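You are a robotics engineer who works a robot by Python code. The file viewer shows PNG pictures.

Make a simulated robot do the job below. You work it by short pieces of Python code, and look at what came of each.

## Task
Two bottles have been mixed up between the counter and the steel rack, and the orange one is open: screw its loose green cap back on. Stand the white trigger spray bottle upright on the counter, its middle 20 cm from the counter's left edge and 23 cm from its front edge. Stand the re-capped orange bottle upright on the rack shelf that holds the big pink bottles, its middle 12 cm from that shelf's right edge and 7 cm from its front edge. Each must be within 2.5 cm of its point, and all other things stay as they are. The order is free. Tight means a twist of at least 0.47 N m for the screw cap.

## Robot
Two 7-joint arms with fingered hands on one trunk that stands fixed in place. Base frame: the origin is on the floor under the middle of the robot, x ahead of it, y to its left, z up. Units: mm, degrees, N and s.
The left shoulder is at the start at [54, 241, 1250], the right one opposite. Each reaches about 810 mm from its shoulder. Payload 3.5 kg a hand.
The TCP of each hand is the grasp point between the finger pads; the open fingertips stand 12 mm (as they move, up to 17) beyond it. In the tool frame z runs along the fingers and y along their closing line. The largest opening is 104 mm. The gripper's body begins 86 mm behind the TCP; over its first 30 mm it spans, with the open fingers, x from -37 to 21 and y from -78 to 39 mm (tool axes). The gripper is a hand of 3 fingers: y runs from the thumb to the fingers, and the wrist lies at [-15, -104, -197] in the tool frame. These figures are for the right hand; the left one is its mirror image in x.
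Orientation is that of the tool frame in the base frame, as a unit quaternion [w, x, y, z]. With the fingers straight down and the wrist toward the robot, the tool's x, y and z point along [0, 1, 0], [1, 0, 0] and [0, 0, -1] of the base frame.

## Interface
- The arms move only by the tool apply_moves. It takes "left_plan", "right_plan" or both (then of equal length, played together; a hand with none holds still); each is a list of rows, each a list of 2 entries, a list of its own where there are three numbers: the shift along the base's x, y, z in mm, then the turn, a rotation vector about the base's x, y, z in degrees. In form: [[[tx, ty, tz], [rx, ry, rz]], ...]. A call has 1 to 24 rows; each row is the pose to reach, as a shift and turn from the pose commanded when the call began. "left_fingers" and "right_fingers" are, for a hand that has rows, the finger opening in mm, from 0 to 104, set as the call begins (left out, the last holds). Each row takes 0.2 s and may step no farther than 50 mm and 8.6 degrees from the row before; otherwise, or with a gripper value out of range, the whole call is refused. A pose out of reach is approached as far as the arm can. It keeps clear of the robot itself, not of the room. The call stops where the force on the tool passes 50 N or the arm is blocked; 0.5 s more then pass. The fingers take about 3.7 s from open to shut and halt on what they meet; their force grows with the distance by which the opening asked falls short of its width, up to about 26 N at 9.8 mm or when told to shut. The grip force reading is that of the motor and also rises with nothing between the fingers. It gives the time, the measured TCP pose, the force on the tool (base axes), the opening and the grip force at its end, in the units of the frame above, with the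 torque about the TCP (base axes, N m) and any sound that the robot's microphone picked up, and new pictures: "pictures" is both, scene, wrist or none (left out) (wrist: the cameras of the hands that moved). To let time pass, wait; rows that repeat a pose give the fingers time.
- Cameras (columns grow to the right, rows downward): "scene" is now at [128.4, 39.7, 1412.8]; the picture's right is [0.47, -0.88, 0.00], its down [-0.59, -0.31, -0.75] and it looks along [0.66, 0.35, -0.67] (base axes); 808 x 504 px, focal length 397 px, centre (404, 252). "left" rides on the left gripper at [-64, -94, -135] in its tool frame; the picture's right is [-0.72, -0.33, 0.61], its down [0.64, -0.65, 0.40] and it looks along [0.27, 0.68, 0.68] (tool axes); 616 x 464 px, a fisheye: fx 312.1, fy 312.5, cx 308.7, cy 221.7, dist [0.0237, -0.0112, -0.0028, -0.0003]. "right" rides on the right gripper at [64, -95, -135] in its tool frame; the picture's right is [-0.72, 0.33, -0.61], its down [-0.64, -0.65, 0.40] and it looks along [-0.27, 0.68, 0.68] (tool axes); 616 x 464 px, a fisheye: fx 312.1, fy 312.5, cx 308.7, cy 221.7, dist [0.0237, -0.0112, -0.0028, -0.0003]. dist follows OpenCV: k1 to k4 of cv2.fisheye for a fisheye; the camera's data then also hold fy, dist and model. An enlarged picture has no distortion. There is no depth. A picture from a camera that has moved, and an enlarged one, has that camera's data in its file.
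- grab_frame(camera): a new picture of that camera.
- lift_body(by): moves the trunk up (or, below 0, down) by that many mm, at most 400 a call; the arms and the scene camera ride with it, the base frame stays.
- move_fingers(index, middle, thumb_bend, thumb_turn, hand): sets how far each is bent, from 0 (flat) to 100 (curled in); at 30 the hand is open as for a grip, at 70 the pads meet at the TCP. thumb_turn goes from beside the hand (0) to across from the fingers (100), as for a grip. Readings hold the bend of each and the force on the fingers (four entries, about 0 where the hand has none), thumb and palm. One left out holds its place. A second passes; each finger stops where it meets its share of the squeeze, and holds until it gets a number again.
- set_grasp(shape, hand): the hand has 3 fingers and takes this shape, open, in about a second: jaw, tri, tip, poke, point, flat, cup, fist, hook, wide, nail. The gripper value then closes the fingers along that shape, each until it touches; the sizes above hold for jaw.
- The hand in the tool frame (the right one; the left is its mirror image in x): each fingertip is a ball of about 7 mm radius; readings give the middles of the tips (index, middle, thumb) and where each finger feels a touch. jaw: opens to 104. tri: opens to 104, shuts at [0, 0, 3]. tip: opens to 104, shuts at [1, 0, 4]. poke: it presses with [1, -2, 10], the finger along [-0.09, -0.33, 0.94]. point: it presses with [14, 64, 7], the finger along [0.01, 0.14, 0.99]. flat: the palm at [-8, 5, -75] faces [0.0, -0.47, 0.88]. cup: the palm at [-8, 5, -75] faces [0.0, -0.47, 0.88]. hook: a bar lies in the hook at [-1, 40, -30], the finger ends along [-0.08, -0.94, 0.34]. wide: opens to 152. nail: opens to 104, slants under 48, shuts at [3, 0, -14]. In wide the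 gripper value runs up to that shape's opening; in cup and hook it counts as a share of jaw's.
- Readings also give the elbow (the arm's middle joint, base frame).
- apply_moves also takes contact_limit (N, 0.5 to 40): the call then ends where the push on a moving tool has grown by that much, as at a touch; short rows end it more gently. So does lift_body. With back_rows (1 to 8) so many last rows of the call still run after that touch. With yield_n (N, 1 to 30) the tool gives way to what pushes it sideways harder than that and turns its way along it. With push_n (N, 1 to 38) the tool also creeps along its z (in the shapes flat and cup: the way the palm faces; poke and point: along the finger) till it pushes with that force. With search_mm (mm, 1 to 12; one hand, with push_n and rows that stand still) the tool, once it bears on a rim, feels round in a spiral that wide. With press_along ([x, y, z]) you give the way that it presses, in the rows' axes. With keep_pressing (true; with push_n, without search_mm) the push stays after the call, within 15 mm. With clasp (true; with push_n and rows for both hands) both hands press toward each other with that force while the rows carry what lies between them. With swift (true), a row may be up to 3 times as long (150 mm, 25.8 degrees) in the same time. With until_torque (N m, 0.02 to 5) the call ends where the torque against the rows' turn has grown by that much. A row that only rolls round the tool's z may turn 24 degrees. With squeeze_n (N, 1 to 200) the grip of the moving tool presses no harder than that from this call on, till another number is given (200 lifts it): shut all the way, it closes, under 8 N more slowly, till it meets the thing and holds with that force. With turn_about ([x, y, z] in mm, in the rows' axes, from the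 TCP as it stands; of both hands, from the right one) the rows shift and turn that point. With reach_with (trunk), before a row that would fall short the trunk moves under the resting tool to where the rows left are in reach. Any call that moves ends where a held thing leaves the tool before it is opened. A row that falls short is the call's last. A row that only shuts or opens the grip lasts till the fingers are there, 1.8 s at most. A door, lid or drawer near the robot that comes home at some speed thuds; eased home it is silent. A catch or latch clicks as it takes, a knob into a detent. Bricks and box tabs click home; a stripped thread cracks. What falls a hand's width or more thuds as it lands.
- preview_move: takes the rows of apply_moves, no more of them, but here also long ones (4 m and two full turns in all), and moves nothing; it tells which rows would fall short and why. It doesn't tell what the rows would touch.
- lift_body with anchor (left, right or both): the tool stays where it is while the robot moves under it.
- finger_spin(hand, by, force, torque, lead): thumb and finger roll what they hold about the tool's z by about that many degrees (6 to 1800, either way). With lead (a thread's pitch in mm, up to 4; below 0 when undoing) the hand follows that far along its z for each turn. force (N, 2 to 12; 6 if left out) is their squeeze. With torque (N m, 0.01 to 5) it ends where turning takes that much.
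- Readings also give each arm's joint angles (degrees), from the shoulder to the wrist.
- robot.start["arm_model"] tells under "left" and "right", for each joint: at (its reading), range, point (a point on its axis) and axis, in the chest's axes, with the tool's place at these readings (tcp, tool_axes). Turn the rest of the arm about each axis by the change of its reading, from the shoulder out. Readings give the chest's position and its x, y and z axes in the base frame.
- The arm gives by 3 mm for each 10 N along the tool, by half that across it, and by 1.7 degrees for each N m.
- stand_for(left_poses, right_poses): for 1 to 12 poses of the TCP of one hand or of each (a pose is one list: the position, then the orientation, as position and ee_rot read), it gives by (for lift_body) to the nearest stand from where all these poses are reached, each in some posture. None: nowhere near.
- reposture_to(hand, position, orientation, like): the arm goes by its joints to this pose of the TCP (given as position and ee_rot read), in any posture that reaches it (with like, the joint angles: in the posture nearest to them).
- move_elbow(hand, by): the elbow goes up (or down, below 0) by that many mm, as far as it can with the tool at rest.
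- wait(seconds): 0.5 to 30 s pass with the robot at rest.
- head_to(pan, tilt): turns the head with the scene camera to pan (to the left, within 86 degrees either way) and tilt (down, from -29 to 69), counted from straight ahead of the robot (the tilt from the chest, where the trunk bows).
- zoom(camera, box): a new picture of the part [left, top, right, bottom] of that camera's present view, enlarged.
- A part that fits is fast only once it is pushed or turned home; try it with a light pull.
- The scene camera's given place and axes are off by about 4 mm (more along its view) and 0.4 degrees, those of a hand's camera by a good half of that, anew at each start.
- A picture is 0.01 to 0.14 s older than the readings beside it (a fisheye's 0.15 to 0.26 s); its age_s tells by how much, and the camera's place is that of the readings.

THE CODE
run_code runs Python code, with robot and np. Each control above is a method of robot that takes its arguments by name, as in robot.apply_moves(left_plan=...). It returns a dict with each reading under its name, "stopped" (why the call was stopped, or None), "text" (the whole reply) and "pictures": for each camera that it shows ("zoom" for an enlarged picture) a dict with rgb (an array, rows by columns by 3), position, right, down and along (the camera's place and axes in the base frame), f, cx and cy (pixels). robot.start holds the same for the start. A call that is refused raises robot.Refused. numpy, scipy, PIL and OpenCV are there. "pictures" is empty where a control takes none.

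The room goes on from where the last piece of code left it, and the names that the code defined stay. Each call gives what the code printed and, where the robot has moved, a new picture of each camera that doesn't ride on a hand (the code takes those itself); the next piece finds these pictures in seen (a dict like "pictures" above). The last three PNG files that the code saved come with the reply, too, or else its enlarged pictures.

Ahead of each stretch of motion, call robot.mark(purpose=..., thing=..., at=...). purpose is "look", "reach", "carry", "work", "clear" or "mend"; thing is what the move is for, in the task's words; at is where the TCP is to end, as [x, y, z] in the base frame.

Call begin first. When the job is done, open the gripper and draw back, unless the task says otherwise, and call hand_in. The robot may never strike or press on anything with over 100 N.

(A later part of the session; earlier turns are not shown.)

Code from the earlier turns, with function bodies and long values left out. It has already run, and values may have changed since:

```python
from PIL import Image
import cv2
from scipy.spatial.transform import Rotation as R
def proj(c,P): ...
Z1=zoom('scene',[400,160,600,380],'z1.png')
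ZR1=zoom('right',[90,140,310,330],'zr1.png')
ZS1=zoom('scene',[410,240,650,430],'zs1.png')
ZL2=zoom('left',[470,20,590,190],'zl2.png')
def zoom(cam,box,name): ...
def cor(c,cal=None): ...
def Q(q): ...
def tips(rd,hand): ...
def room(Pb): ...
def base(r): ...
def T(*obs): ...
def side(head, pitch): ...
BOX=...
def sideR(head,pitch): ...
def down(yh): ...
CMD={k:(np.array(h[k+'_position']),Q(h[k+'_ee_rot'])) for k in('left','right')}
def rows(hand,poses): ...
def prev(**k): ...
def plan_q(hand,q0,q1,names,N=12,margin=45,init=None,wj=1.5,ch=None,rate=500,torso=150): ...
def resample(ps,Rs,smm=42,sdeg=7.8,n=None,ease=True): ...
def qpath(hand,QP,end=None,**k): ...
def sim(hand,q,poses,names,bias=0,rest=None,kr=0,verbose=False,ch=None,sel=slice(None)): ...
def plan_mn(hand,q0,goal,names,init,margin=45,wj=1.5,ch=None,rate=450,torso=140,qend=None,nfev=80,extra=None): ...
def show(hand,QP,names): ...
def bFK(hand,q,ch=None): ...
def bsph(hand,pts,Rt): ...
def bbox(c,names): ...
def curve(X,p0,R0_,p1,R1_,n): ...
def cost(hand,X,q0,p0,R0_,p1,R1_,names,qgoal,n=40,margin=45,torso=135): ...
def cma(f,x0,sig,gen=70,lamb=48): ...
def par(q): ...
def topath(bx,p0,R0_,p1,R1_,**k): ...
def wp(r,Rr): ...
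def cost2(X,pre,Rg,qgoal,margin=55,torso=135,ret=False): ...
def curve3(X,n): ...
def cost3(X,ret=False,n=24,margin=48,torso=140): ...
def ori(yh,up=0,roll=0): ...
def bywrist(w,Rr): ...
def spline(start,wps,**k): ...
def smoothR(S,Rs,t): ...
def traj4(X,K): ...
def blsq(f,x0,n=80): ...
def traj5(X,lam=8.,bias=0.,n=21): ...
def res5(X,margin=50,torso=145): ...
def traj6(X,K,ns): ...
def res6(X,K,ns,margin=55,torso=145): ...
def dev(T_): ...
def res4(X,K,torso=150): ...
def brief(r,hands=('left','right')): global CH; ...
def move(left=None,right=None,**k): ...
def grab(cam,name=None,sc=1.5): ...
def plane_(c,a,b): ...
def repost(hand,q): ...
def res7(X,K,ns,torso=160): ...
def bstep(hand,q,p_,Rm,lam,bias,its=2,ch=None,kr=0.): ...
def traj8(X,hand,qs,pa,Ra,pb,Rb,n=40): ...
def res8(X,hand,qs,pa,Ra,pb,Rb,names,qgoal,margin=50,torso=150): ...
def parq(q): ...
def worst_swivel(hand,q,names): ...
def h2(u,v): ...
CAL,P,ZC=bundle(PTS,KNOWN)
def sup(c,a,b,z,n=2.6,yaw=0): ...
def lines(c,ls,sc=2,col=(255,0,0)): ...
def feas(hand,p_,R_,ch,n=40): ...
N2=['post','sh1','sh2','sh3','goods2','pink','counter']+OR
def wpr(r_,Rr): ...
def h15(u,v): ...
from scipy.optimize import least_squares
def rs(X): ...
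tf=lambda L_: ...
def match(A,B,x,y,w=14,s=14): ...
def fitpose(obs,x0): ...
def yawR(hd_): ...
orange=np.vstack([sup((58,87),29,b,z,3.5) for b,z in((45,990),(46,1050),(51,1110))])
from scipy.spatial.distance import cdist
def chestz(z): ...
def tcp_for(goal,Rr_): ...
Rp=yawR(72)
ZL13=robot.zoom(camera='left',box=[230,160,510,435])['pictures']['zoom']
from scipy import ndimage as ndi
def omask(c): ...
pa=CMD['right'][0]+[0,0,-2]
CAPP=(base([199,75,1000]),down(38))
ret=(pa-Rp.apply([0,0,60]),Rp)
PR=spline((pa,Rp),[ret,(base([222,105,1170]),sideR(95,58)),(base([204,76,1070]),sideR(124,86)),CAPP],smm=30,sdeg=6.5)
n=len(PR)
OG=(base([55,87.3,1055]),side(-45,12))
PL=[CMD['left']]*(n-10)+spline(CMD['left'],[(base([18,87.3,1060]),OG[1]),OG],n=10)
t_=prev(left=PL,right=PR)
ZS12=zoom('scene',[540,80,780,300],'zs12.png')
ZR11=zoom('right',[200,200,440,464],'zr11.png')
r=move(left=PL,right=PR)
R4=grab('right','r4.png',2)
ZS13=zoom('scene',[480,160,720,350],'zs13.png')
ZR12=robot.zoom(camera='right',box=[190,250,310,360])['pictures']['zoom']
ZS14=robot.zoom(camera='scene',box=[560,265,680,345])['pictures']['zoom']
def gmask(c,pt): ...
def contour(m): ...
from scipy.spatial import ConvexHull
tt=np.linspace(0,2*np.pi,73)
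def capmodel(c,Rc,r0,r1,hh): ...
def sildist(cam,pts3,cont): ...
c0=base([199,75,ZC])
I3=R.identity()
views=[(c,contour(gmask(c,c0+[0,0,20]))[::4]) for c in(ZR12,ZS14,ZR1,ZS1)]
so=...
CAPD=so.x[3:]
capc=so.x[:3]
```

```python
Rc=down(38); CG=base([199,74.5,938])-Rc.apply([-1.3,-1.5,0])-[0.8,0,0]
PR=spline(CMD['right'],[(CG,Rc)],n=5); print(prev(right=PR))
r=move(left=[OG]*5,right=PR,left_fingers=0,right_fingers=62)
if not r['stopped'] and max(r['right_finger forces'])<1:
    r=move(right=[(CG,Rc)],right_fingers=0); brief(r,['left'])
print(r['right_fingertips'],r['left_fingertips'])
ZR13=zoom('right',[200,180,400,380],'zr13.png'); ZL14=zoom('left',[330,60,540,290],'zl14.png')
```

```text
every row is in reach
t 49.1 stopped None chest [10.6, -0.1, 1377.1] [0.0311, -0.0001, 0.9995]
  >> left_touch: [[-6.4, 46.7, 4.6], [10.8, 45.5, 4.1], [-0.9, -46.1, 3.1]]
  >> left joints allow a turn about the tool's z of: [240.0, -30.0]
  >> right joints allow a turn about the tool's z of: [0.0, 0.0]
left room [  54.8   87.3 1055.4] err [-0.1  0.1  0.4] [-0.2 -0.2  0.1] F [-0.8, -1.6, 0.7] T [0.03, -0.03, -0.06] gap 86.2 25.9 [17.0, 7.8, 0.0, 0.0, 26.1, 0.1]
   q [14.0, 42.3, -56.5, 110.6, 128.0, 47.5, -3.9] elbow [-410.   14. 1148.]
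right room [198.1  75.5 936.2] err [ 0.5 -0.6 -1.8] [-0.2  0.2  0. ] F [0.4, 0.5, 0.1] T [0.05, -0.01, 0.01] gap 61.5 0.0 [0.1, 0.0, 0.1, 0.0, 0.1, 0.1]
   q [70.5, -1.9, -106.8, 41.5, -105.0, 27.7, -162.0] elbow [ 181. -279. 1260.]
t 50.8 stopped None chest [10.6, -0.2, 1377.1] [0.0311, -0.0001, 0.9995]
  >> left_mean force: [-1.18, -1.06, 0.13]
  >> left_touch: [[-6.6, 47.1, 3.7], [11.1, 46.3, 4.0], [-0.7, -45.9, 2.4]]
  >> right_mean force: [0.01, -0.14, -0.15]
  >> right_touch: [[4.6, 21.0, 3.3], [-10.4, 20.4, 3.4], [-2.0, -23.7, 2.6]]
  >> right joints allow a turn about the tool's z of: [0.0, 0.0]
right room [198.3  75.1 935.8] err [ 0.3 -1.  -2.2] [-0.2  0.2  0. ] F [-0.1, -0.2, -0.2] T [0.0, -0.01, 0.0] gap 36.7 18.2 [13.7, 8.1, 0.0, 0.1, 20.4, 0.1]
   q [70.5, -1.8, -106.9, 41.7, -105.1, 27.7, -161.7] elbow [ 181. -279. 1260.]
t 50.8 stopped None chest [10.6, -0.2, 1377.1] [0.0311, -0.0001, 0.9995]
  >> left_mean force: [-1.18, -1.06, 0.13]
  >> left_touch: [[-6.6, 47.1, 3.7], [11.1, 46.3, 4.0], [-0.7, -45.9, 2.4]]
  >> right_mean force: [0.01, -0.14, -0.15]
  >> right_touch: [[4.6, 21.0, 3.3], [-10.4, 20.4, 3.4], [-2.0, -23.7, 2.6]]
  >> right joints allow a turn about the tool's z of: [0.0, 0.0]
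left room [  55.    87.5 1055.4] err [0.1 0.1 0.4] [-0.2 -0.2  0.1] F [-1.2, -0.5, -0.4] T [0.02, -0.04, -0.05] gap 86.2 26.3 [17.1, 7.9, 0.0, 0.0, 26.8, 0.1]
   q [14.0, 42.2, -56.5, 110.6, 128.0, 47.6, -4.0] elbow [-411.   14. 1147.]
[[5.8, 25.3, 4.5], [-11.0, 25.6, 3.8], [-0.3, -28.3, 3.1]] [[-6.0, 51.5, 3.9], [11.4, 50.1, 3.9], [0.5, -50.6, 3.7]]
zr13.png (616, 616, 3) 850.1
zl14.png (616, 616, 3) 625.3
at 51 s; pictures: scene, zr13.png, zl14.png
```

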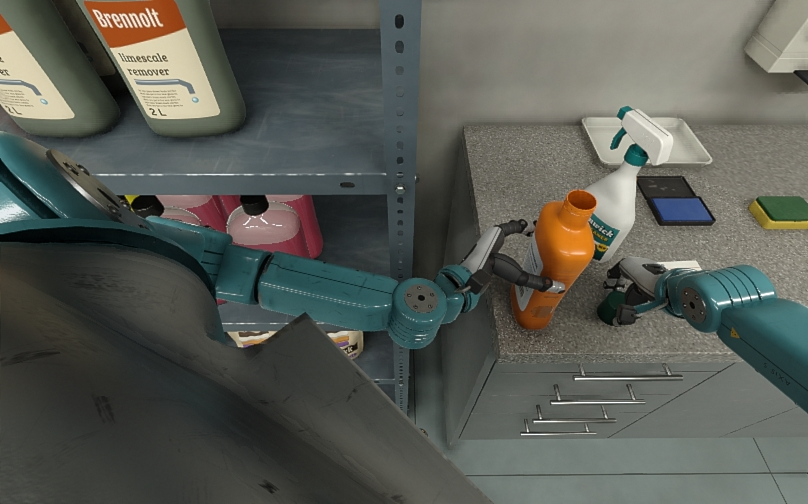

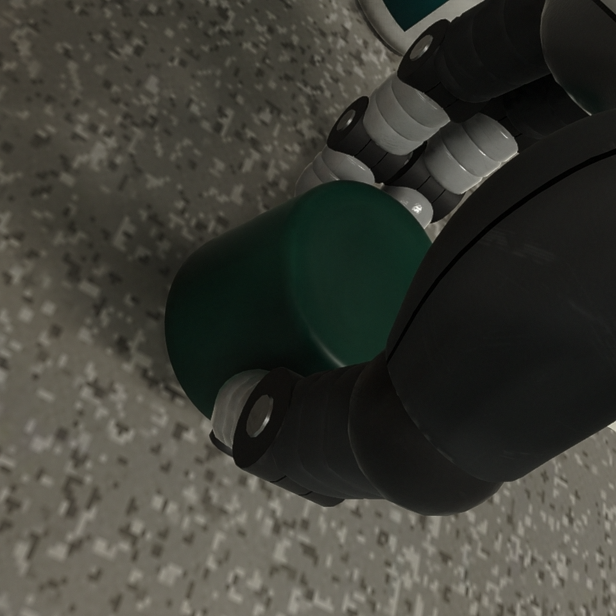

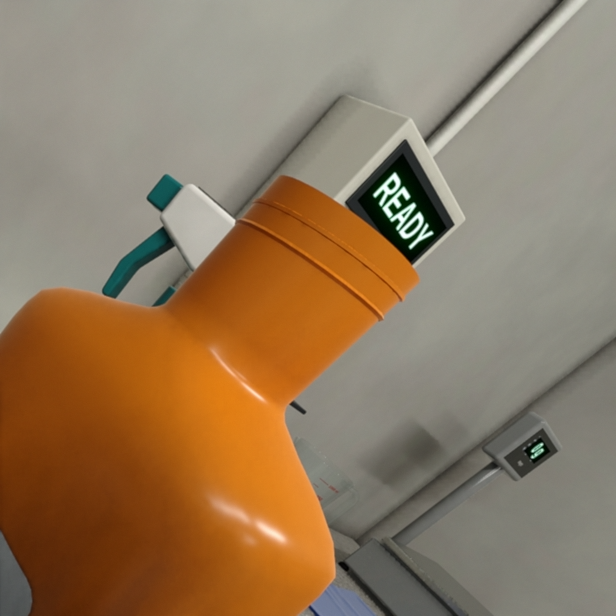

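```python
ZS15=robot.zoom(camera='scene',box=[520,165,655,249])['pictures']['zoom']; ZS15['cam']='scene'
def ring(c,rr,Rc=I3): return c+Rc.apply(np.stack([rr*np.cos(tt),rr*np.sin(tt),0*tt],1))
def neckfit(cams,m0,drop=(-2,22),fixr=None):
    ks=[]
    for c in cams:
        k=contour(omask(c)); pts3=np.vstack([ring(m0,18),ring(m0-[0,0,40],17.5)]); d=sildist(cor(c),pts3,k)
        top=proj(cor(c),[m0,m0-[0,0,drop[1]]]); a=top[1]-top[0]; t_=(k-top[0])@a/(a@a); ks.append(k[(np.abs(d)<4)&(t_<1)])
    f=lambda x:np.concatenate([sildist(cor(c),np.vstack([ring(x[:3],x[3]),ring(x[:3]-[0,0,40],x[3])]),k) for c,k in zip(cams,ks)])
    so=least_squares(f,np.append(m0,17.7),loss='soft_l1',f_scale=.3); print('neck',room(so.x[:3]),so.x[3],np.sqrt((so.fun**2).mean()),[len(k) for k in ks]); return so.x
nk=neckfit([ZS15,ZL14],base([59,85,1176])); nk=neckfit([ZS15,ZL14],nk[:3]); MO=nk[:3]
ls=[ring(MO,nk[3]),ring(MO-[0,0,35],nk[3])]
Image.fromarray(np.hstack([lines(ZL14,ls,1)[:504],lines(ZS15,ls,1)])).save('a.png')
CAPT=np.array([-1.7,-1.8,0.])
Rs0=down(60); AB=MO+[0,0,22+13]-Rs0.apply(CAPT)
PR=spline(CMD['right'],[(base([197,72,1010]),down(38)),(base([180,66,1160]),down(44)),(base([120,74,1228]),down(53)),(AB+[0,0,0],Rs0)],smm=34)
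sim('right',np.array(r['right_joint angles']),PR,N2+['spray','sprayhead'],bias=4.5,verbose=True); print(prev(right=PR))
print([round(cdist(ring(p_-[0,0,23],22),np.vstack([ring(MO,18),orange])).min()) for p_,_ in PR])
```

```text
neck [  60.76    86.046 1174.193] 17.89804128951224 0.6138500898757082 [360, 326]
neck [  60.774   86.057 1174.198] 17.88524453023313 0.4464195974919068 [354, 338]
0 [  73.    0. -107.   47. -108.   29. -157.] tcp [197.  75. 954.] elb [ 195. -284. 1271.] (28, 'fing2', 'counter') 0
1 [  77.    3. -107.   55. -110.   32. -152.] tcp [197.  73. 986.] elb [ 212. -290. 1293.] (31, 'fing1', 'spray') 0
2 [  81.    6. -107.   61. -110.   36. -149.] tcp [ 197.   72. 1018.] elb [ 225. -295. 1313.] (32, 'fing1', 'spray') 0
3 [  85.    8. -106.   65. -109.   38. -148.] tcp [ 196.   70. 1050.] elb [ 235. -300. 1333.] (34, 'fing1', 'spray') 0
4 [  88.    9. -104.   69. -106.   41. -149.] tcp [ 193.   68. 1082.] elb [ 241. -304. 1351.] (37, 'fing2', 'spray') 0
5 [  91.   10. -103.   72. -104.   44. -151.] tcp [ 189.   67. 1114.] elb [ 246. -308. 1368.] (46, 'fing2', 'spray') 0
6 [  94.   11. -101.   73. -100.   47. -154.] tcp [ 183.   66. 1146.] elb [ 248. -310. 1384.] (49, 'fing1', 'sprayhead') 0
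7 [  97.   11.  -98.   74.  -97.   49. -157.] tcp [ 174.   66. 1176.] elb [ 247. -311. 1399.] (51, 'fing2', 'sprayhead') 0
8 [  99.   10.  -96.   75.  -94.   52. -159.] tcp [ 157.   69. 1203.] elb [ 243. -307. 1411.] (52, 'fing2', 'sprayhead') 0
9 [ 100.    8.  -94.   74.  -92.   54. -161.] tcp [ 133.   72. 1224.] elb [ 235. -300. 1420.] (61, 'fing2', 'orange_neck') 0
10 [ 100.    5.  -93.   74.  -91.   54. -163.] tcp [ 102.   77. 1227.] elb [ 224. -288. 1420.] (47, 'fing2', 'orange_neck') 0
11 [  99.    1.  -93.   73.  -92.   53. -164.] tcp [  72.   84. 1217.] elb [ 211. -276. 1414.] (40, 'fing2', 'orange_neck') 0
12 [  98.   -0.  -93.   73.  -92.   53. -164.] tcp [  59.   87. 1209.] elb [ 205. -269. 1409.] (36, 'fing2', 'orange_neck') 0
bias 4.5 kr 0 end [  98.   -0.  -93.   73.  -92.   53. -164.] elbow [ 205. -269. 1409.] worst (32, 'fing1', 'spray', 2) err 0
every row is in reach
[106, 92, 88, 90, 85, 82, 76, 78, 58, 43, 30, 20, 12]
at 51 s; pictures: scene, a.png
```

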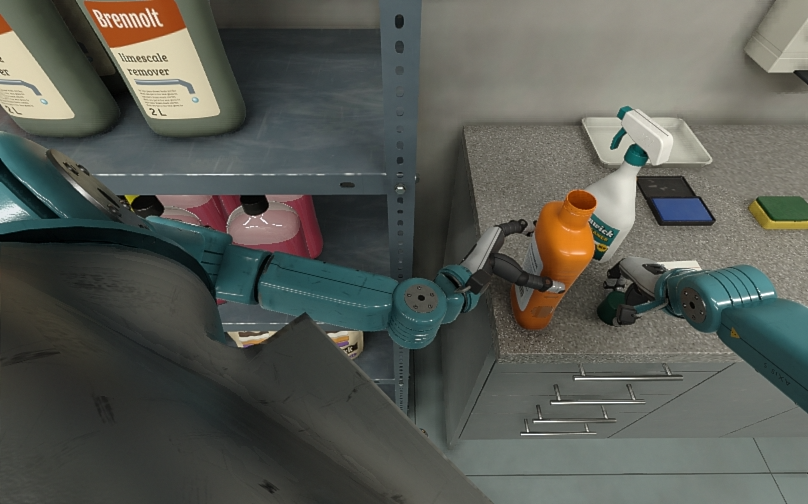

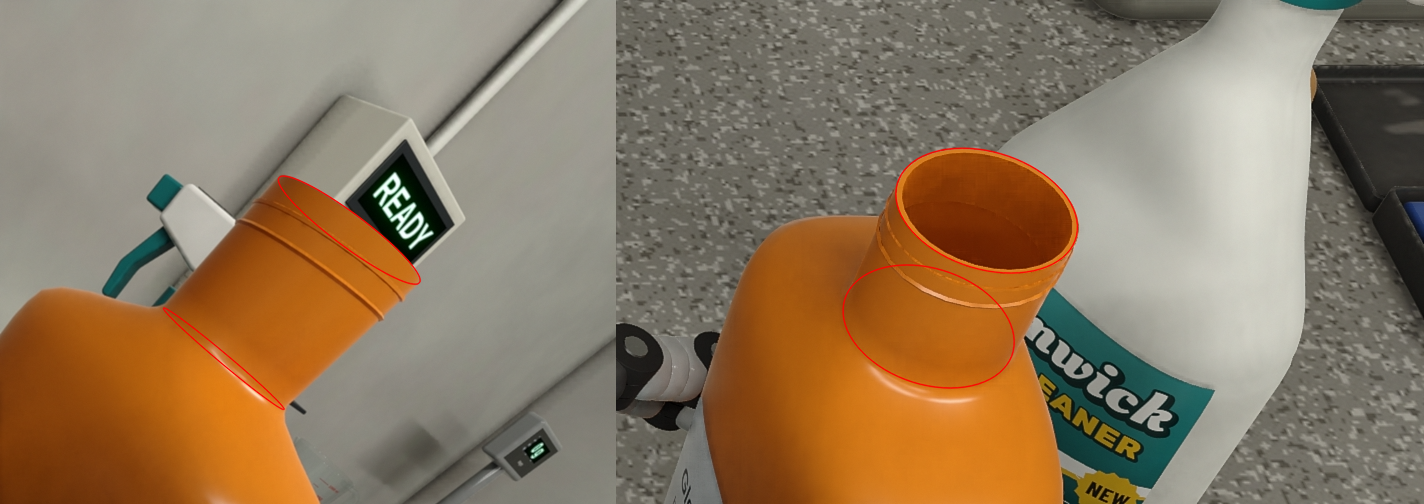

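```python
robot.mark(purpose="carry",thing="green cap",at=[float(x) for x in (AB-[0,0,45]).round()])
r=move(right=PR); brief(r,['left']); print(r['right_fingertips'])
ZS16=zoom('scene',[520,140,680,240],'zs16.png'); ZL15=zoom('left',[400,40,560,200],'zl15.png'); ZR14=zoom('right',[180,220,360,380],'zr14.png')
```

```text
t 53.9 stopped None chest [10.6, -0.1, 1377.1] [0.0312, -0.0001, 0.9995]
  >> left_touch: [[-5.8, 47.5, 4.1], [10.4, 45.9, 4.1], [-1.7, -46.1, 1.7]]
  >> right_touch: [[5.6, 20.3, 3.8], [-10.5, 21.1, 3.7], [-0.7, -24.2, 3.0]]
  >> right joints allow a turn about the tool's z of: [80.0, 0.0]
right room [  59.5   88.  1206.3] err [ 1.1 -0.1 -2.9] [-0.1  0.  -0. ] F [-0.1, -0.4, 0.0] T [-0.02, -0.02, 0.02] gap 36.5 18.1 [11.5, 5.9, 0.0, 0.0, 17.1, 0.1]
   q [98.5, -0.4, -94.2, 72.2, -91.6, 52.3, -164.5] elbow [ 205. -268. 1408.]
t 53.9 stopped None chest [10.6, -0.1, 1377.1] [0.0312, -0.0001, 0.9995]
  >> left_touch: [[-5.8, 47.5, 4.1], [10.4, 45.9, 4.1], [-1.7, -46.1, 1.7]]
  >> right_touch: [[5.6, 20.3, 3.8], [-10.5, 21.1, 3.7], [-0.7, -24.2, 3.0]]
  >> right joints allow a turn about the tool's z of: [80.0, 0.0]
left room [  55.    87.6 1055.5] err [0.2 0.2 0.5] [-0.2 -0.2  0.1] F [-0.4, 0.0, 0.5] T [0.03, -0.03, -0.02] gap 86.2 25.8 [17.4, 7.9, 0.1, 0.1, 26.8, 0.1]
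   q [14.0, 42.2, -56.5, 110.6, 128.0, 47.6, -4.0] elbow [-411.   12. 1147.]
[[7.2, 25.4, 4.1], [-11.0, 25.6, 3.8], [0.5, -28.8, 2.8]]
zs16.png (504, 808, 3) 2002.4
zl15.png (616, 616, 3) 671.6
zr14.png (616, 616, 3) 935.4
at 54 s; pictures: scene, zs16.png, zl15.png, zr14.png
```

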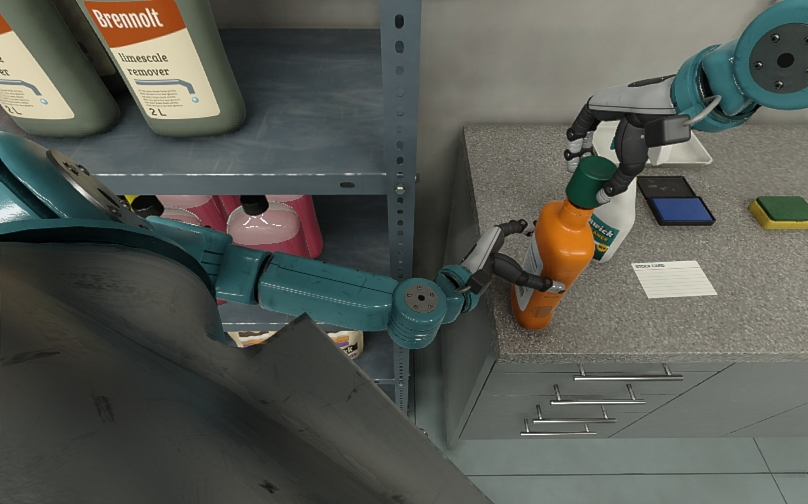

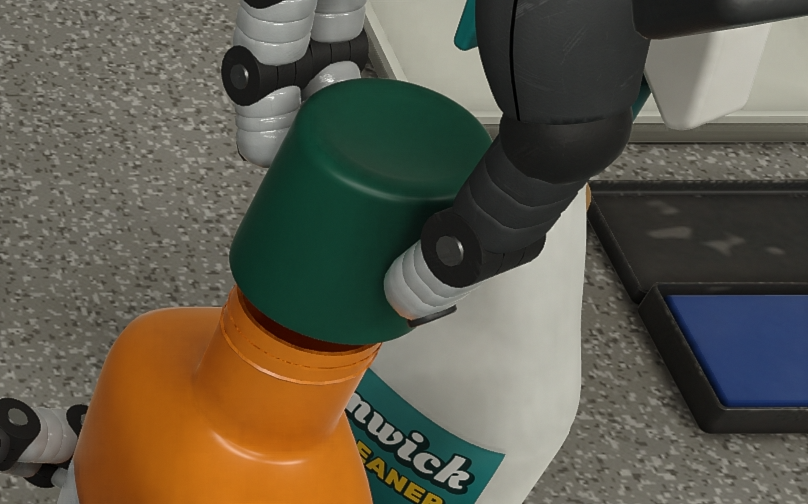

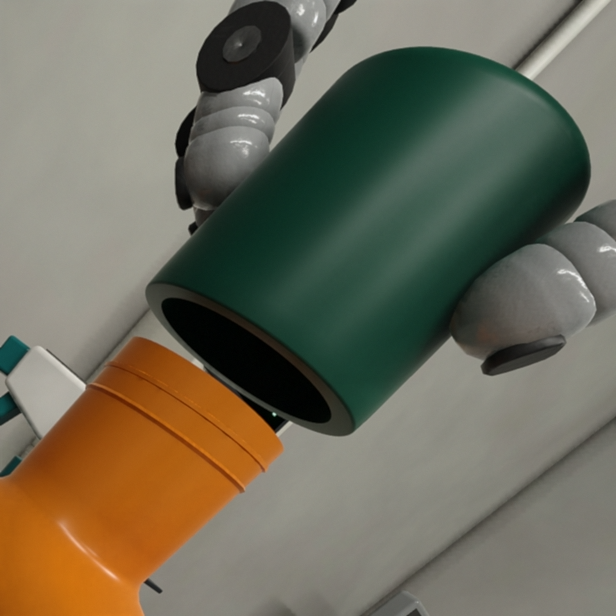

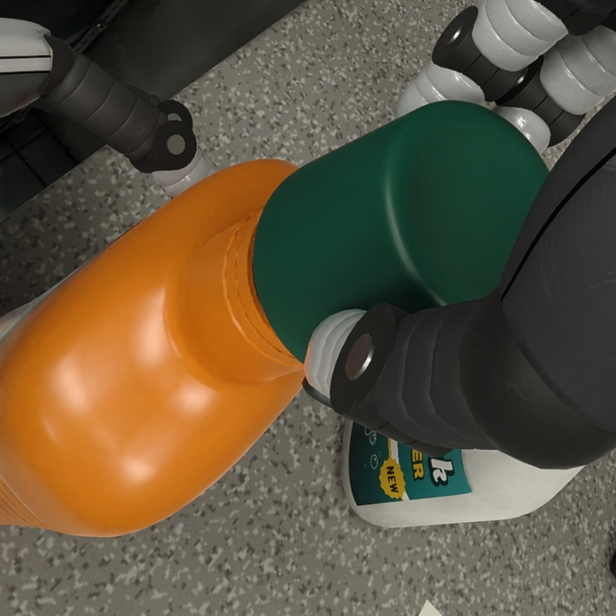

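```python
KS=np.array([(230,255),(236,282),(255,308),(285,328),(320,341),(355,345),(385,340),(405,332),(240,222),(262,180),(283,140),(303,103),(330,85),(370,78),(410,84),(450,102),(480,125),(490,140)],float)
KL=np.array([(146,292),(150,308),(165,328),(300,427),(325,434),(345,435),(357,427),(400,385),(440,345),(160,270),(185,243),(270,152),(310,109),(345,72),(380,53),(420,46),(470,53),(515,70),(555,100),(580,135),(591,170),(585,198),(570,218)],float)
KR=np.array([(253,255),(256,228),(268,198),(288,176),(330,155),(380,127),(425,105),(455,100),(490,110),(520,133),(545,163),(257,290),(270,322),(290,350)],float)
def capres(x,vs): 
    Rc_=R.from_rotvec([x[3],x[4],0],degrees=True); M=np.vstack(capmodel(x[:3],Rc_,*x[5:8])); return np.concatenate([sildist(cor(c),M,k) for c,k in vs])
for vs in([(ZS16,KS),(ZL15,KL),(ZR14,KR)],[(ZS16,KS),(ZL15,KL)]):
    so=least_squares(capres,np.concatenate([MO+[0,0,10],[0,0,22,21,42]]),args=(vs,)); x=so.x
    print(room(x[:3]),'tilt',x[3:5],x[5:],'rms',np.sqrt((so.fun**2).mean()),'cap-mouth',x[:3]-MO)
CB=x[:3].copy(); Rcap=R.from_rotvec([x[3],x[4],0],degrees=True); CAPD=x[5:8]
pRm,RRm=np.array(r['right_position']),Q(r['right_ee_rot']); print('in tool',RRm.inv().apply(CB-pRm),RRm.inv().apply(CB+Rcap.apply([0,0,19])-pRm))
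# neck in the very same pictures
NL=np.array([(134,336),(160,343),(200,367),(240,396),(270,425),(283,447),(115,355),(60,415),(35,442),(225,508),(190,541),(160,569)],float)
NS=np.array([(233,287),(214,335),(203,360),(383,342),(358,393),(347,416)],float)
so=least_squares(lambda x:np.concatenate([sildist(cor(c),np.vstack([ring(x[:3],x[3]),ring(x[:3]-[0,0,40],x[3])]),k) for c,k in((ZL15,NL),(ZS16,NS))]),nk); print('neck',room(so.x[:3]),so.x[3],np.sqrt((so.fun**2).mean()))
ls=capmodel(CB,Rcap,*CAPD)+[ring(MO,17.7),ring(MO-[0,0,35],17.7),ring(CB,18.2,Rcap)]
Image.fromarray(lines(ZL15,ls)).save('a.png');Image.fromarray(lines(ZS16,ls)).save('b.png');Image.fromarray(lines(ZR14,ls)).save('c.png')
```

```text
[  61.187   85.644 1182.608] tilt [0.22  1.383] [23.203 21.339 42.203] rms 0.9477263402537475 cap-mouth [-0.002 -0.584  8.41 ]
[  61.632   86.399 1182.725] tilt [0.281 0.825] [23.204 21.688 42.259] rms 0.2318528325426711 cap-mouth [ 0.847 -0.367  8.528]
in tool [-1.612 -2.106 23.58 ] [-1.905 -2.086  4.582]
neck [  62.732   87.782 1174.605] 18.559338235566422 0.3138074800504914
at 54 s; pictures: a.png, b.png, c.png
```

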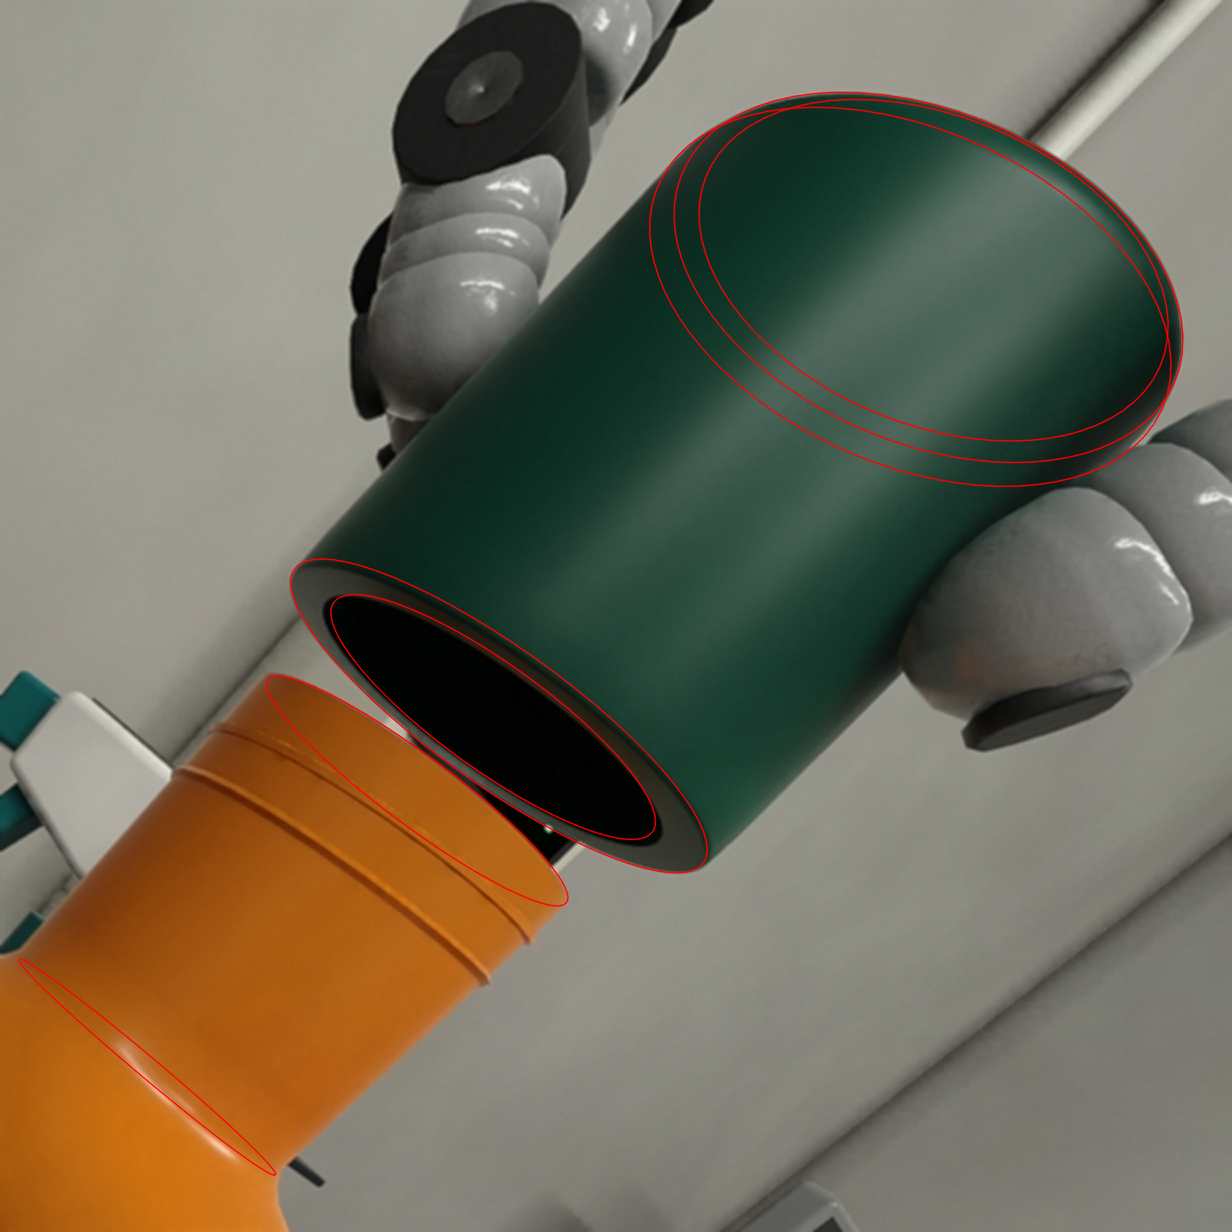

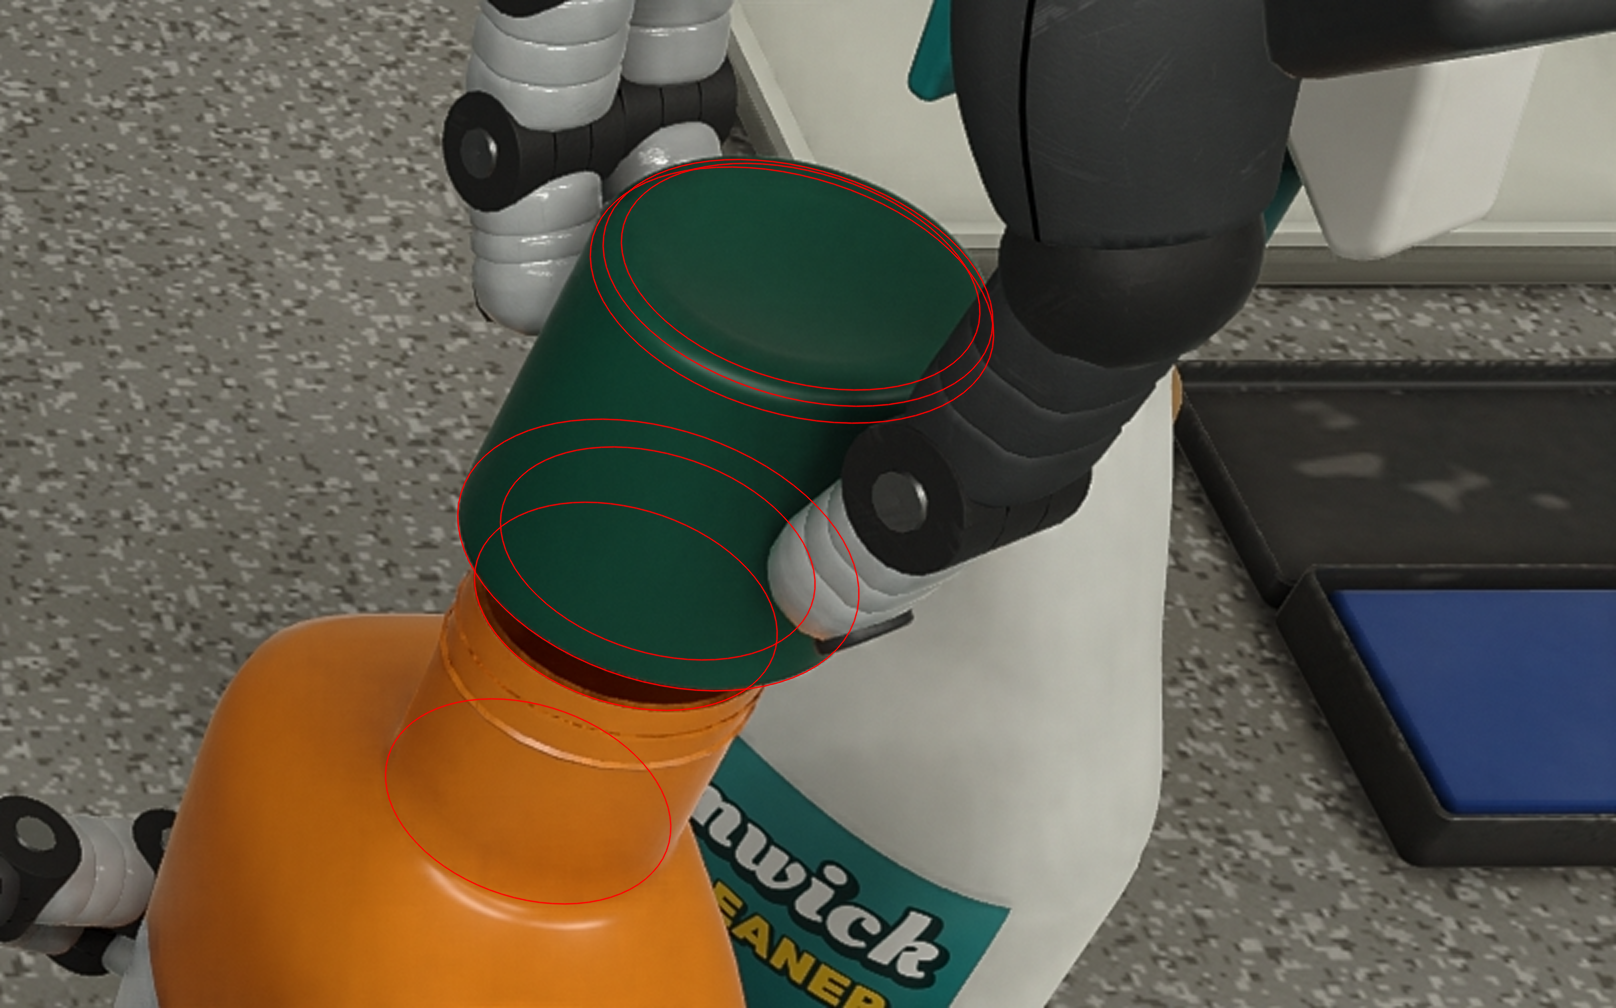

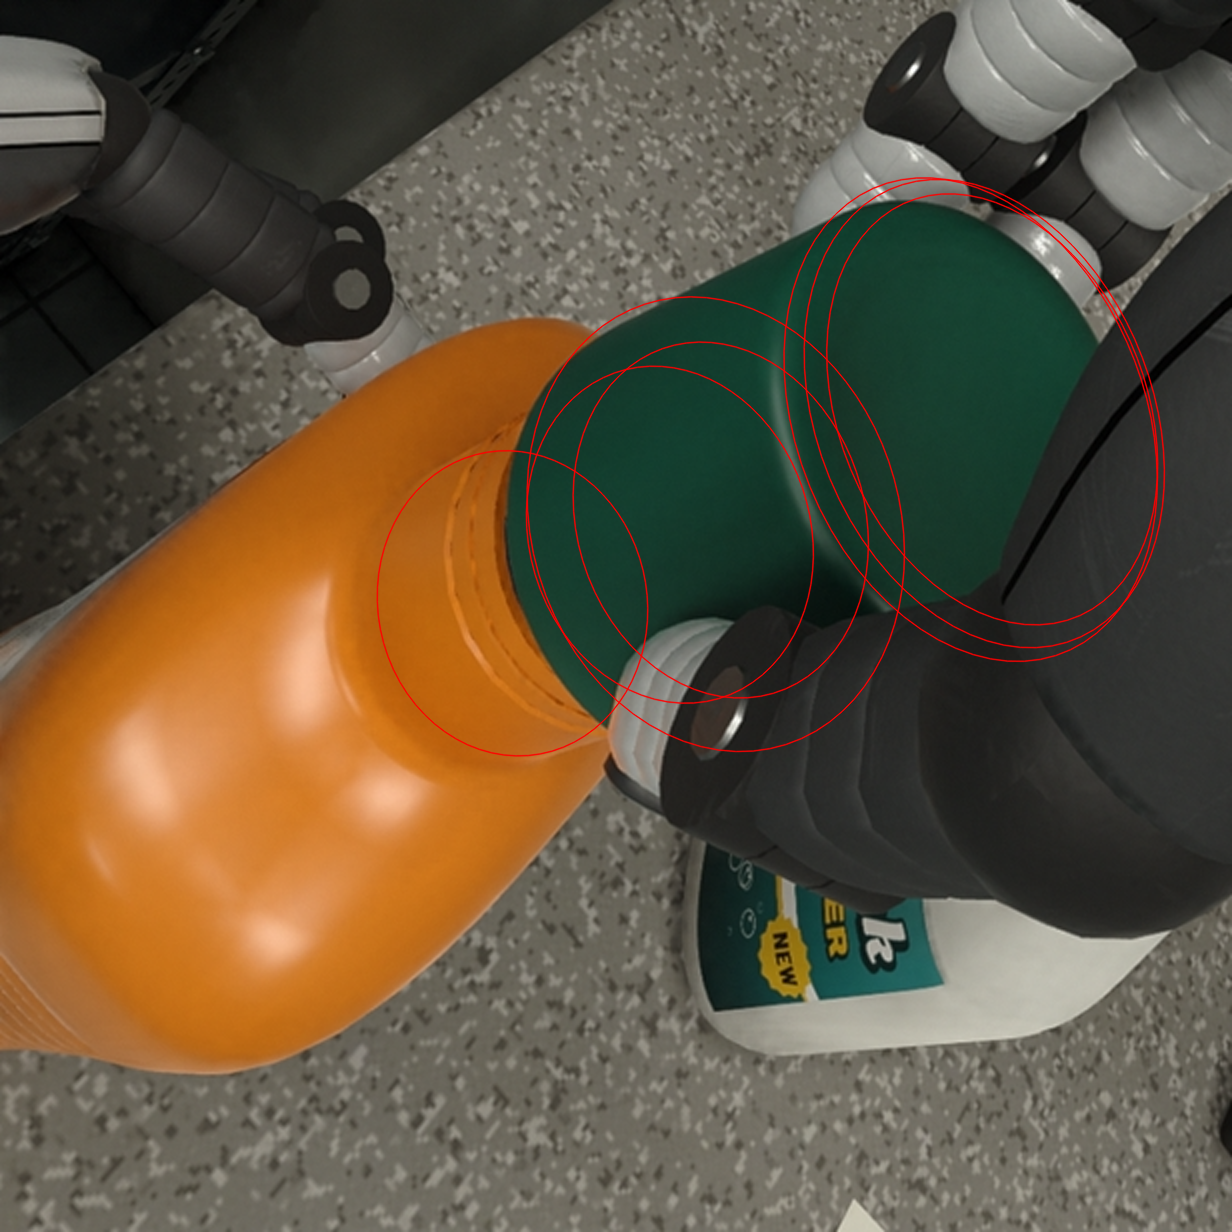

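```python
pa=CMD['right'][0]+[-0.5,0.3,0]
PR=[(pa+[0,0,-d],Rs0) for d in(4,8,12,16,21,26,30,34,37,40,43,46,49)]
r=move(right=PR,contact_limit=4); brief(r,['left'])
ZS17=zoom('scene',[520,150,680,250],'zs17.png'); ZL16=zoom('left',[380,60,540,220],'zl16.png')
```

```text
t 57.0 stopped stopped in row 13 (right hand): the force on the tool changed by as much as was asked; the commanded pose now lies on the row's line, as far along as the tool got chest [10.7, -0.0, 1377.1] [0.0312, 0.0, 0.9995]
  >> left_touch: [[-6.5, 46.5, 4.4], [11.0, 45.9, 3.7], [0.9, -46.6, 2.4]]
  >> right_touch: [[5.5, 20.8, 4.0], [-10.1, 20.9, 4.2], [-0.6, -23.2, 2.5]]
  >> right joints allow a turn about the tool's z of: [80.0, 0.0]
  >> stopped in row 13 (right hand): the force on the tool changed by as much as was asked; the commanded pose now lies on the row's line, as far along as the tool got
right room [  59.1   87.6 1169.2] err [ 1.  -0.4  9. ] [ 0.   0.1 -0. ] F [0.3, 1.2, 0.5] T [-0.05, -0.02, 0.03] gap 36.5 24.3 [16.2, 8.6, 0.0, 0.1, 22.3, 0.0]
   q [95.0, -0.3, -96.8, 73.0, -95.2, 48.7, -162.9] elbow [ 204. -268. 1392.]
t 57.0 stopped stopped in row 13 (right hand): the force on the tool changed by as much as was asked; the commanded pose now lies on the row's line, as far along as the tool got chest [10.7, -0.0, 1377.1] [0.0312, 0.0, 0.9995]
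  >> left_touch: [[-6.5, 46.5, 4.4], [11.0, 45.9, 3.7], [0.9, -46.6, 2.4]]
  >> right_touch: [[5.5, 20.8, 4.0], [-10.1, 20.9, 4.2], [-0.6, -23.2, 2.5]]
  >> right joints allow a turn about the tool's z of: [80.0, 0.0]
  >> stopped in row 13 (right hand): the force on the tool changed by as much as was asked; the commanded pose now lies on the row's line, as far along as the tool got
left room [  55.    87.8 1055.4] err [0.4 0.3 0.4] [-0.3 -0.1  0. ] F [0.4, -0.4, 0.8] T [-0.03, 0.03, -0.05] gap 86.0 26.1 [17.3, 8.2, 0.0, 0.0, 26.2, 0.1]
   q [14.1, 42.3, -56.5, 110.6, 128.2, 47.4, -4.0] elbow [-410.   14. 1145.]
zs17.png (504, 808, 3) 2002.4
zl16.png (616, 616, 3) 780.3
at 57 s; pictures: scene, zs17.png, zl16.png
```

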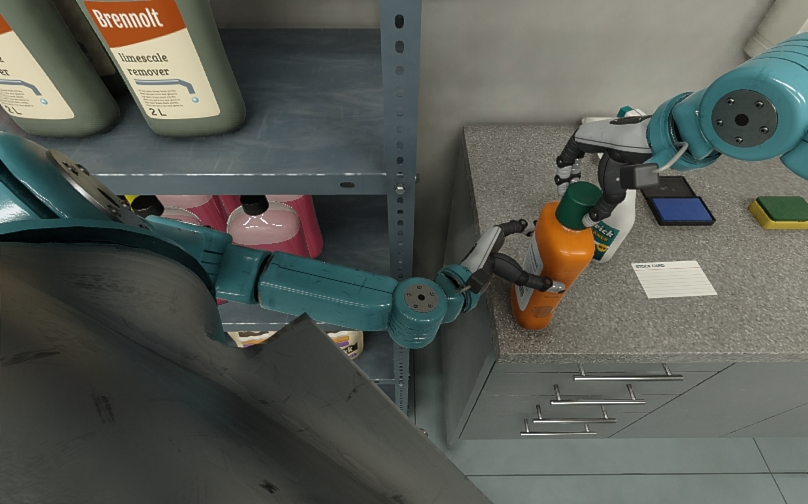

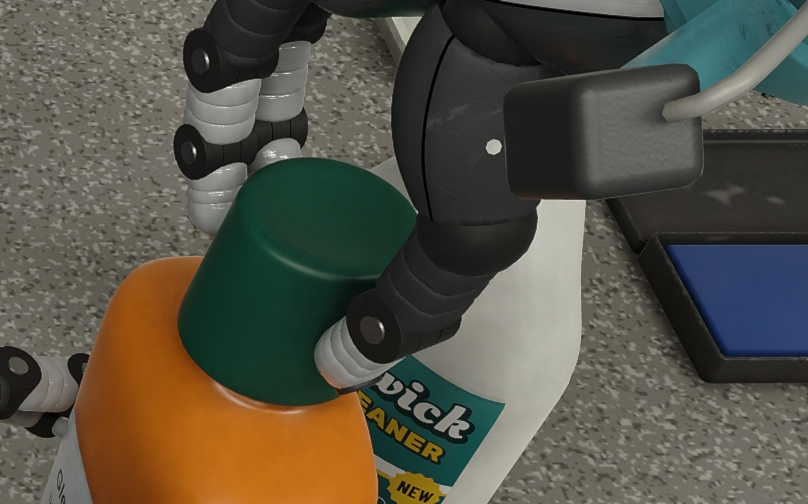

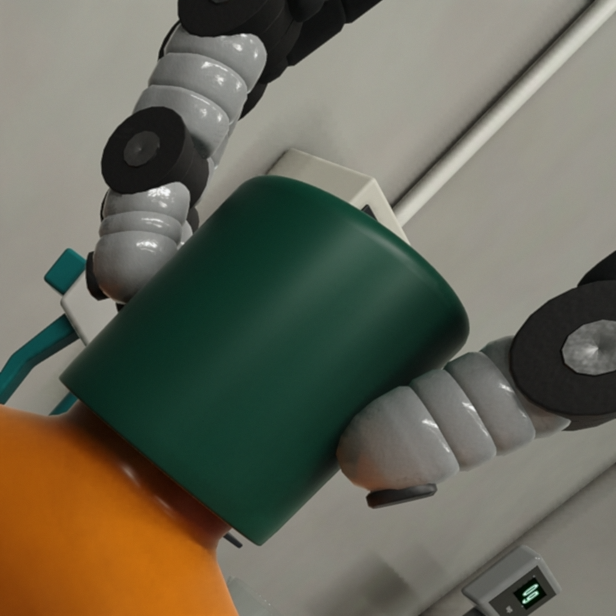

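```python
CAPT=np.array([-1.8,-2.0,0.])
def yh_(Rr): y=Rr.apply([0,1,0]); return np.degrees(np.arctan2(y[1],y[0]))
def turnrows(deg,step=8.,dz=0.):
    p_,R_=CMD['right']; c=p_+R_.apply(CAPT); n=int(np.ceil(abs(deg)/step)); out=[]
    for i in range(1,n+1):
        Rn=R.from_rotvec([0,0,deg*i/n],degrees=True)*R_; out.append((c-Rn.apply(CAPT)+[0,0,dz*i/n],Rn))
    return out
PR=turnrows(-76); print(prev(right=PR))
robot.mark(purpose="work",thing="green cap",at=[float(x) for x in CMD['right'][0].round()])
r=move(right=PR,push_n=4,until_torque=0.6); brief(r,['left']); print('yh',yh_(Q(r['right_ee_rot'])),'axis',room(np.array(r['right_position'])+Q(r['right_ee_rot']).apply(CAPT)))
ZS18=zoom('scene',[520,150,680,250],'zs18.png'); ZL17=zoom('left',[380,60,540,220],'zl17.png')
```

```text
every row is in reach
t 59.4 stopped None chest [10.6, 0.4, 1377.1] [0.0311, 0.0003, 0.9995]
  >> left_touch: [[-6.5, 47.4, 4.3], [10.8, 45.1, 5.2], [-1.3, -46.4, 1.9]]
  >> right_touch: [[6.1, 20.5, 3.4], [-9.1, 20.9, 4.3], [-1.3, -23.8, 2.8]]
  >> right joints allow a turn about the tool's z of: [0.0, -80.0]
right room [  62.2   89.5 1168.3] err [ 0.5  0.6 -0.9] [0.3 0.  0. ] F [1.1, 3.3, 3.1] T [0.02, -0.03, 0.05] gap 36.0 26.0 [17.5, 9.0, 0.0, 0.1, 25.2, 0.0]
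   q [100.5, -20.4, -104.4, 61.6, -111.2, 84.0, -78.7] elbow [ 108. -217. 1410.]
t 59.4 stopped None chest [10.6, 0.4, 1377.1] [0.0311, 0.0003, 0.9995]
  >> left_touch: [[-6.5, 47.4, 4.3], [10.8, 45.1, 5.2], [-1.3, -46.4, 1.9]]
  >> right_touch: [[6.1, 20.5, 3.4], [-9.1, 20.9, 4.3], [-1.3, -23.8, 2.8]]
  >> right joints allow a turn about the tool's z of: [0.0, -80.0]
left room [  55.2   87.5 1055.2] err [0.3 0.  0.2] [-0.1 -0.2  0. ] F [-0.2, -2.1, -0.5] T [0.02, 0.0, -0.08] gap 85.6 25.5 [16.5, 7.8, 0.0, 0.0, 26.5, 0.1]
   q [14.1, 42.2, -56.5, 110.5, 128.0, 47.5, -4.0] elbow [-413.   11. 1144.]
yh -16.007739884857774 axis [  61.315   86.927 1168.293]
zs18.png (504, 808, 3) 2002.4
zl17.png (616, 616, 3) 780.3
at 59 s; pictures: scene, zs18.png, zl17.png
```

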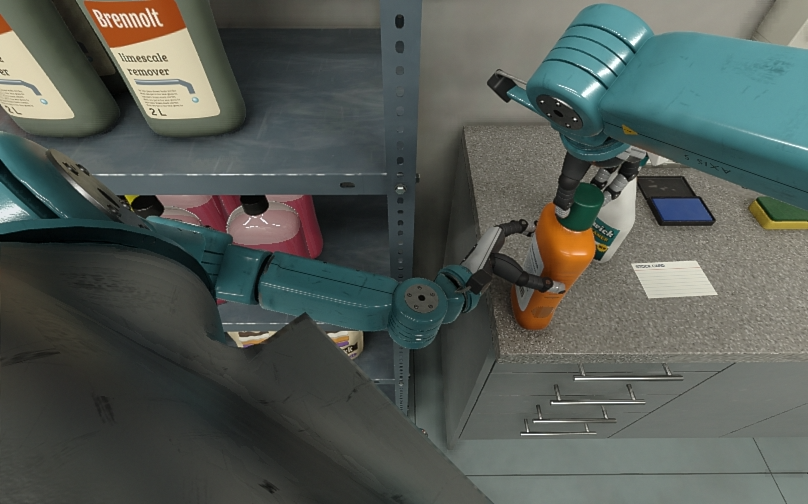

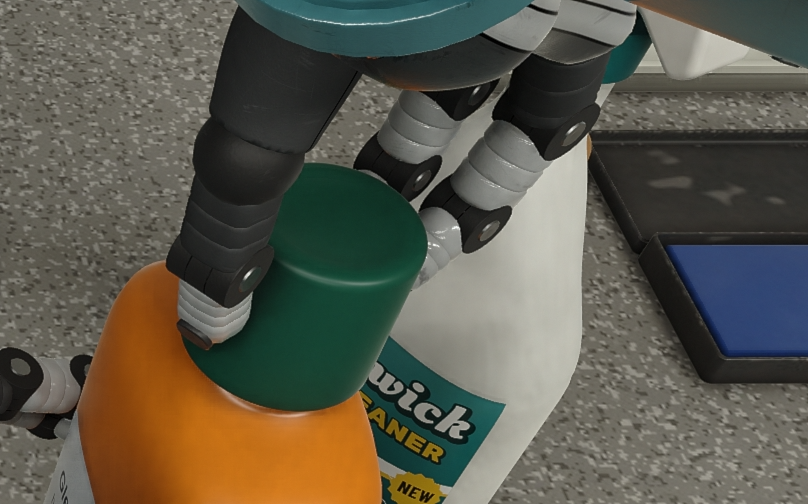

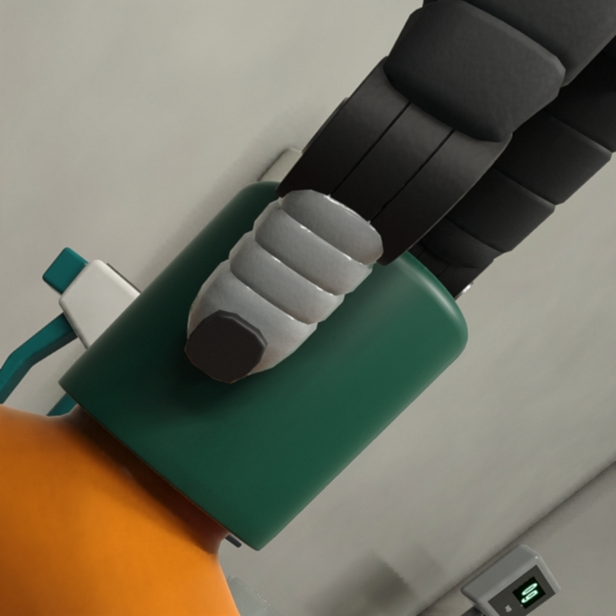

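```python
TOT=76
def short(r):
    Rr_=Q(r['right_ee_rot']); print('   yh %.1f'%yh_(Rr_),'axis',room(np.array(r['right_position'])+Rr_.apply(CAPT)).round(1),'F',r['right_wrist_force'],'T',r['right_torque'],'gap',r['right_finger_gap'],r['right_finger forces'],'| L F',r['left_wrist_force'],'T',r['left_torque'],r['left_finger_gap'],'t',r['time_s'],r['stopped'],[l_ for l_ in r['text'].split('\n') if 'sound' in l_ or 'hear' in l_ or 'short' in l_])
import io,contextlib
def qmove(**k):
    with contextlib.redirect_stdout(io.StringIO()): r=move(**k)
    short(r); return r
def stroke(deg=78,step=8.,tq=0.6):
    global TOT
    r=qmove(right=[CMD['right']]+turnrows(62-yh_(CMD['right'][1]),8.5),right_fingers=58)
    if r['stopped']: return r
    y0=yh_(Q(r['right_ee_rot']))
    r=qmove(right=[CMD['right']],right_fingers=0)
    r=qmove(right=turnrows(-deg,step),push_n=3,until_torque=tq); TOT+=y0-yh_(Q(r['right_ee_rot'])); print('total',round(TOT)); return r
r=stroke()
ZL18=zoom('left',[380,60,540,220],'zl18.png'); print(match(ZL16,ZL18,255,535,22,25),match(ZL16,ZL18,68,380,22,25))
```

```text
yh 62.0 axis [  63.1   84.3 1166.5] F [-0.5, 0.6, -0.5] T [0.0, 0.0, -0.03] gap 58.4 [0.1, 0.0, 0.1, 0.0, 0.0, 0.1] | L F [-2.0, -0.1, -0.2] T [0.08, -0.03, -0.04] 85.5 t 63.6 None []
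   yh 61.6 axis [  62.5   84.1 1166.1] F [-1.2, -0.8, 0.3] T [0.02, -0.01, -0.04] gap 36.3 [15.5, 8.8, 0.1, 0.0, 23.9, 0.0] | L F [-0.2, -1.3, -0.4] T [0.06, -0.03, 0.02] 85.5 t 65.0 None []
   yh -16.1 axis [  60.8   85.1 1165.4] F [0.9, 3.4, 1.9] T [-0.01, 0.02, 0.06] gap 35.3 [17.0, 8.4, 0.1, 0.1, 24.4, 0.1] | L F [-0.7, -1.3, -0.1] T [0.03, -0.09, -0.02] 85.5 t 67.4 None []
total 154
zl18.png (616, 616, 3) 780.3
(-8.75, 9.75, 0.88) (-4.0, 6.75, 0.98)
at 67 s; pictures: scene, zl18.png
```

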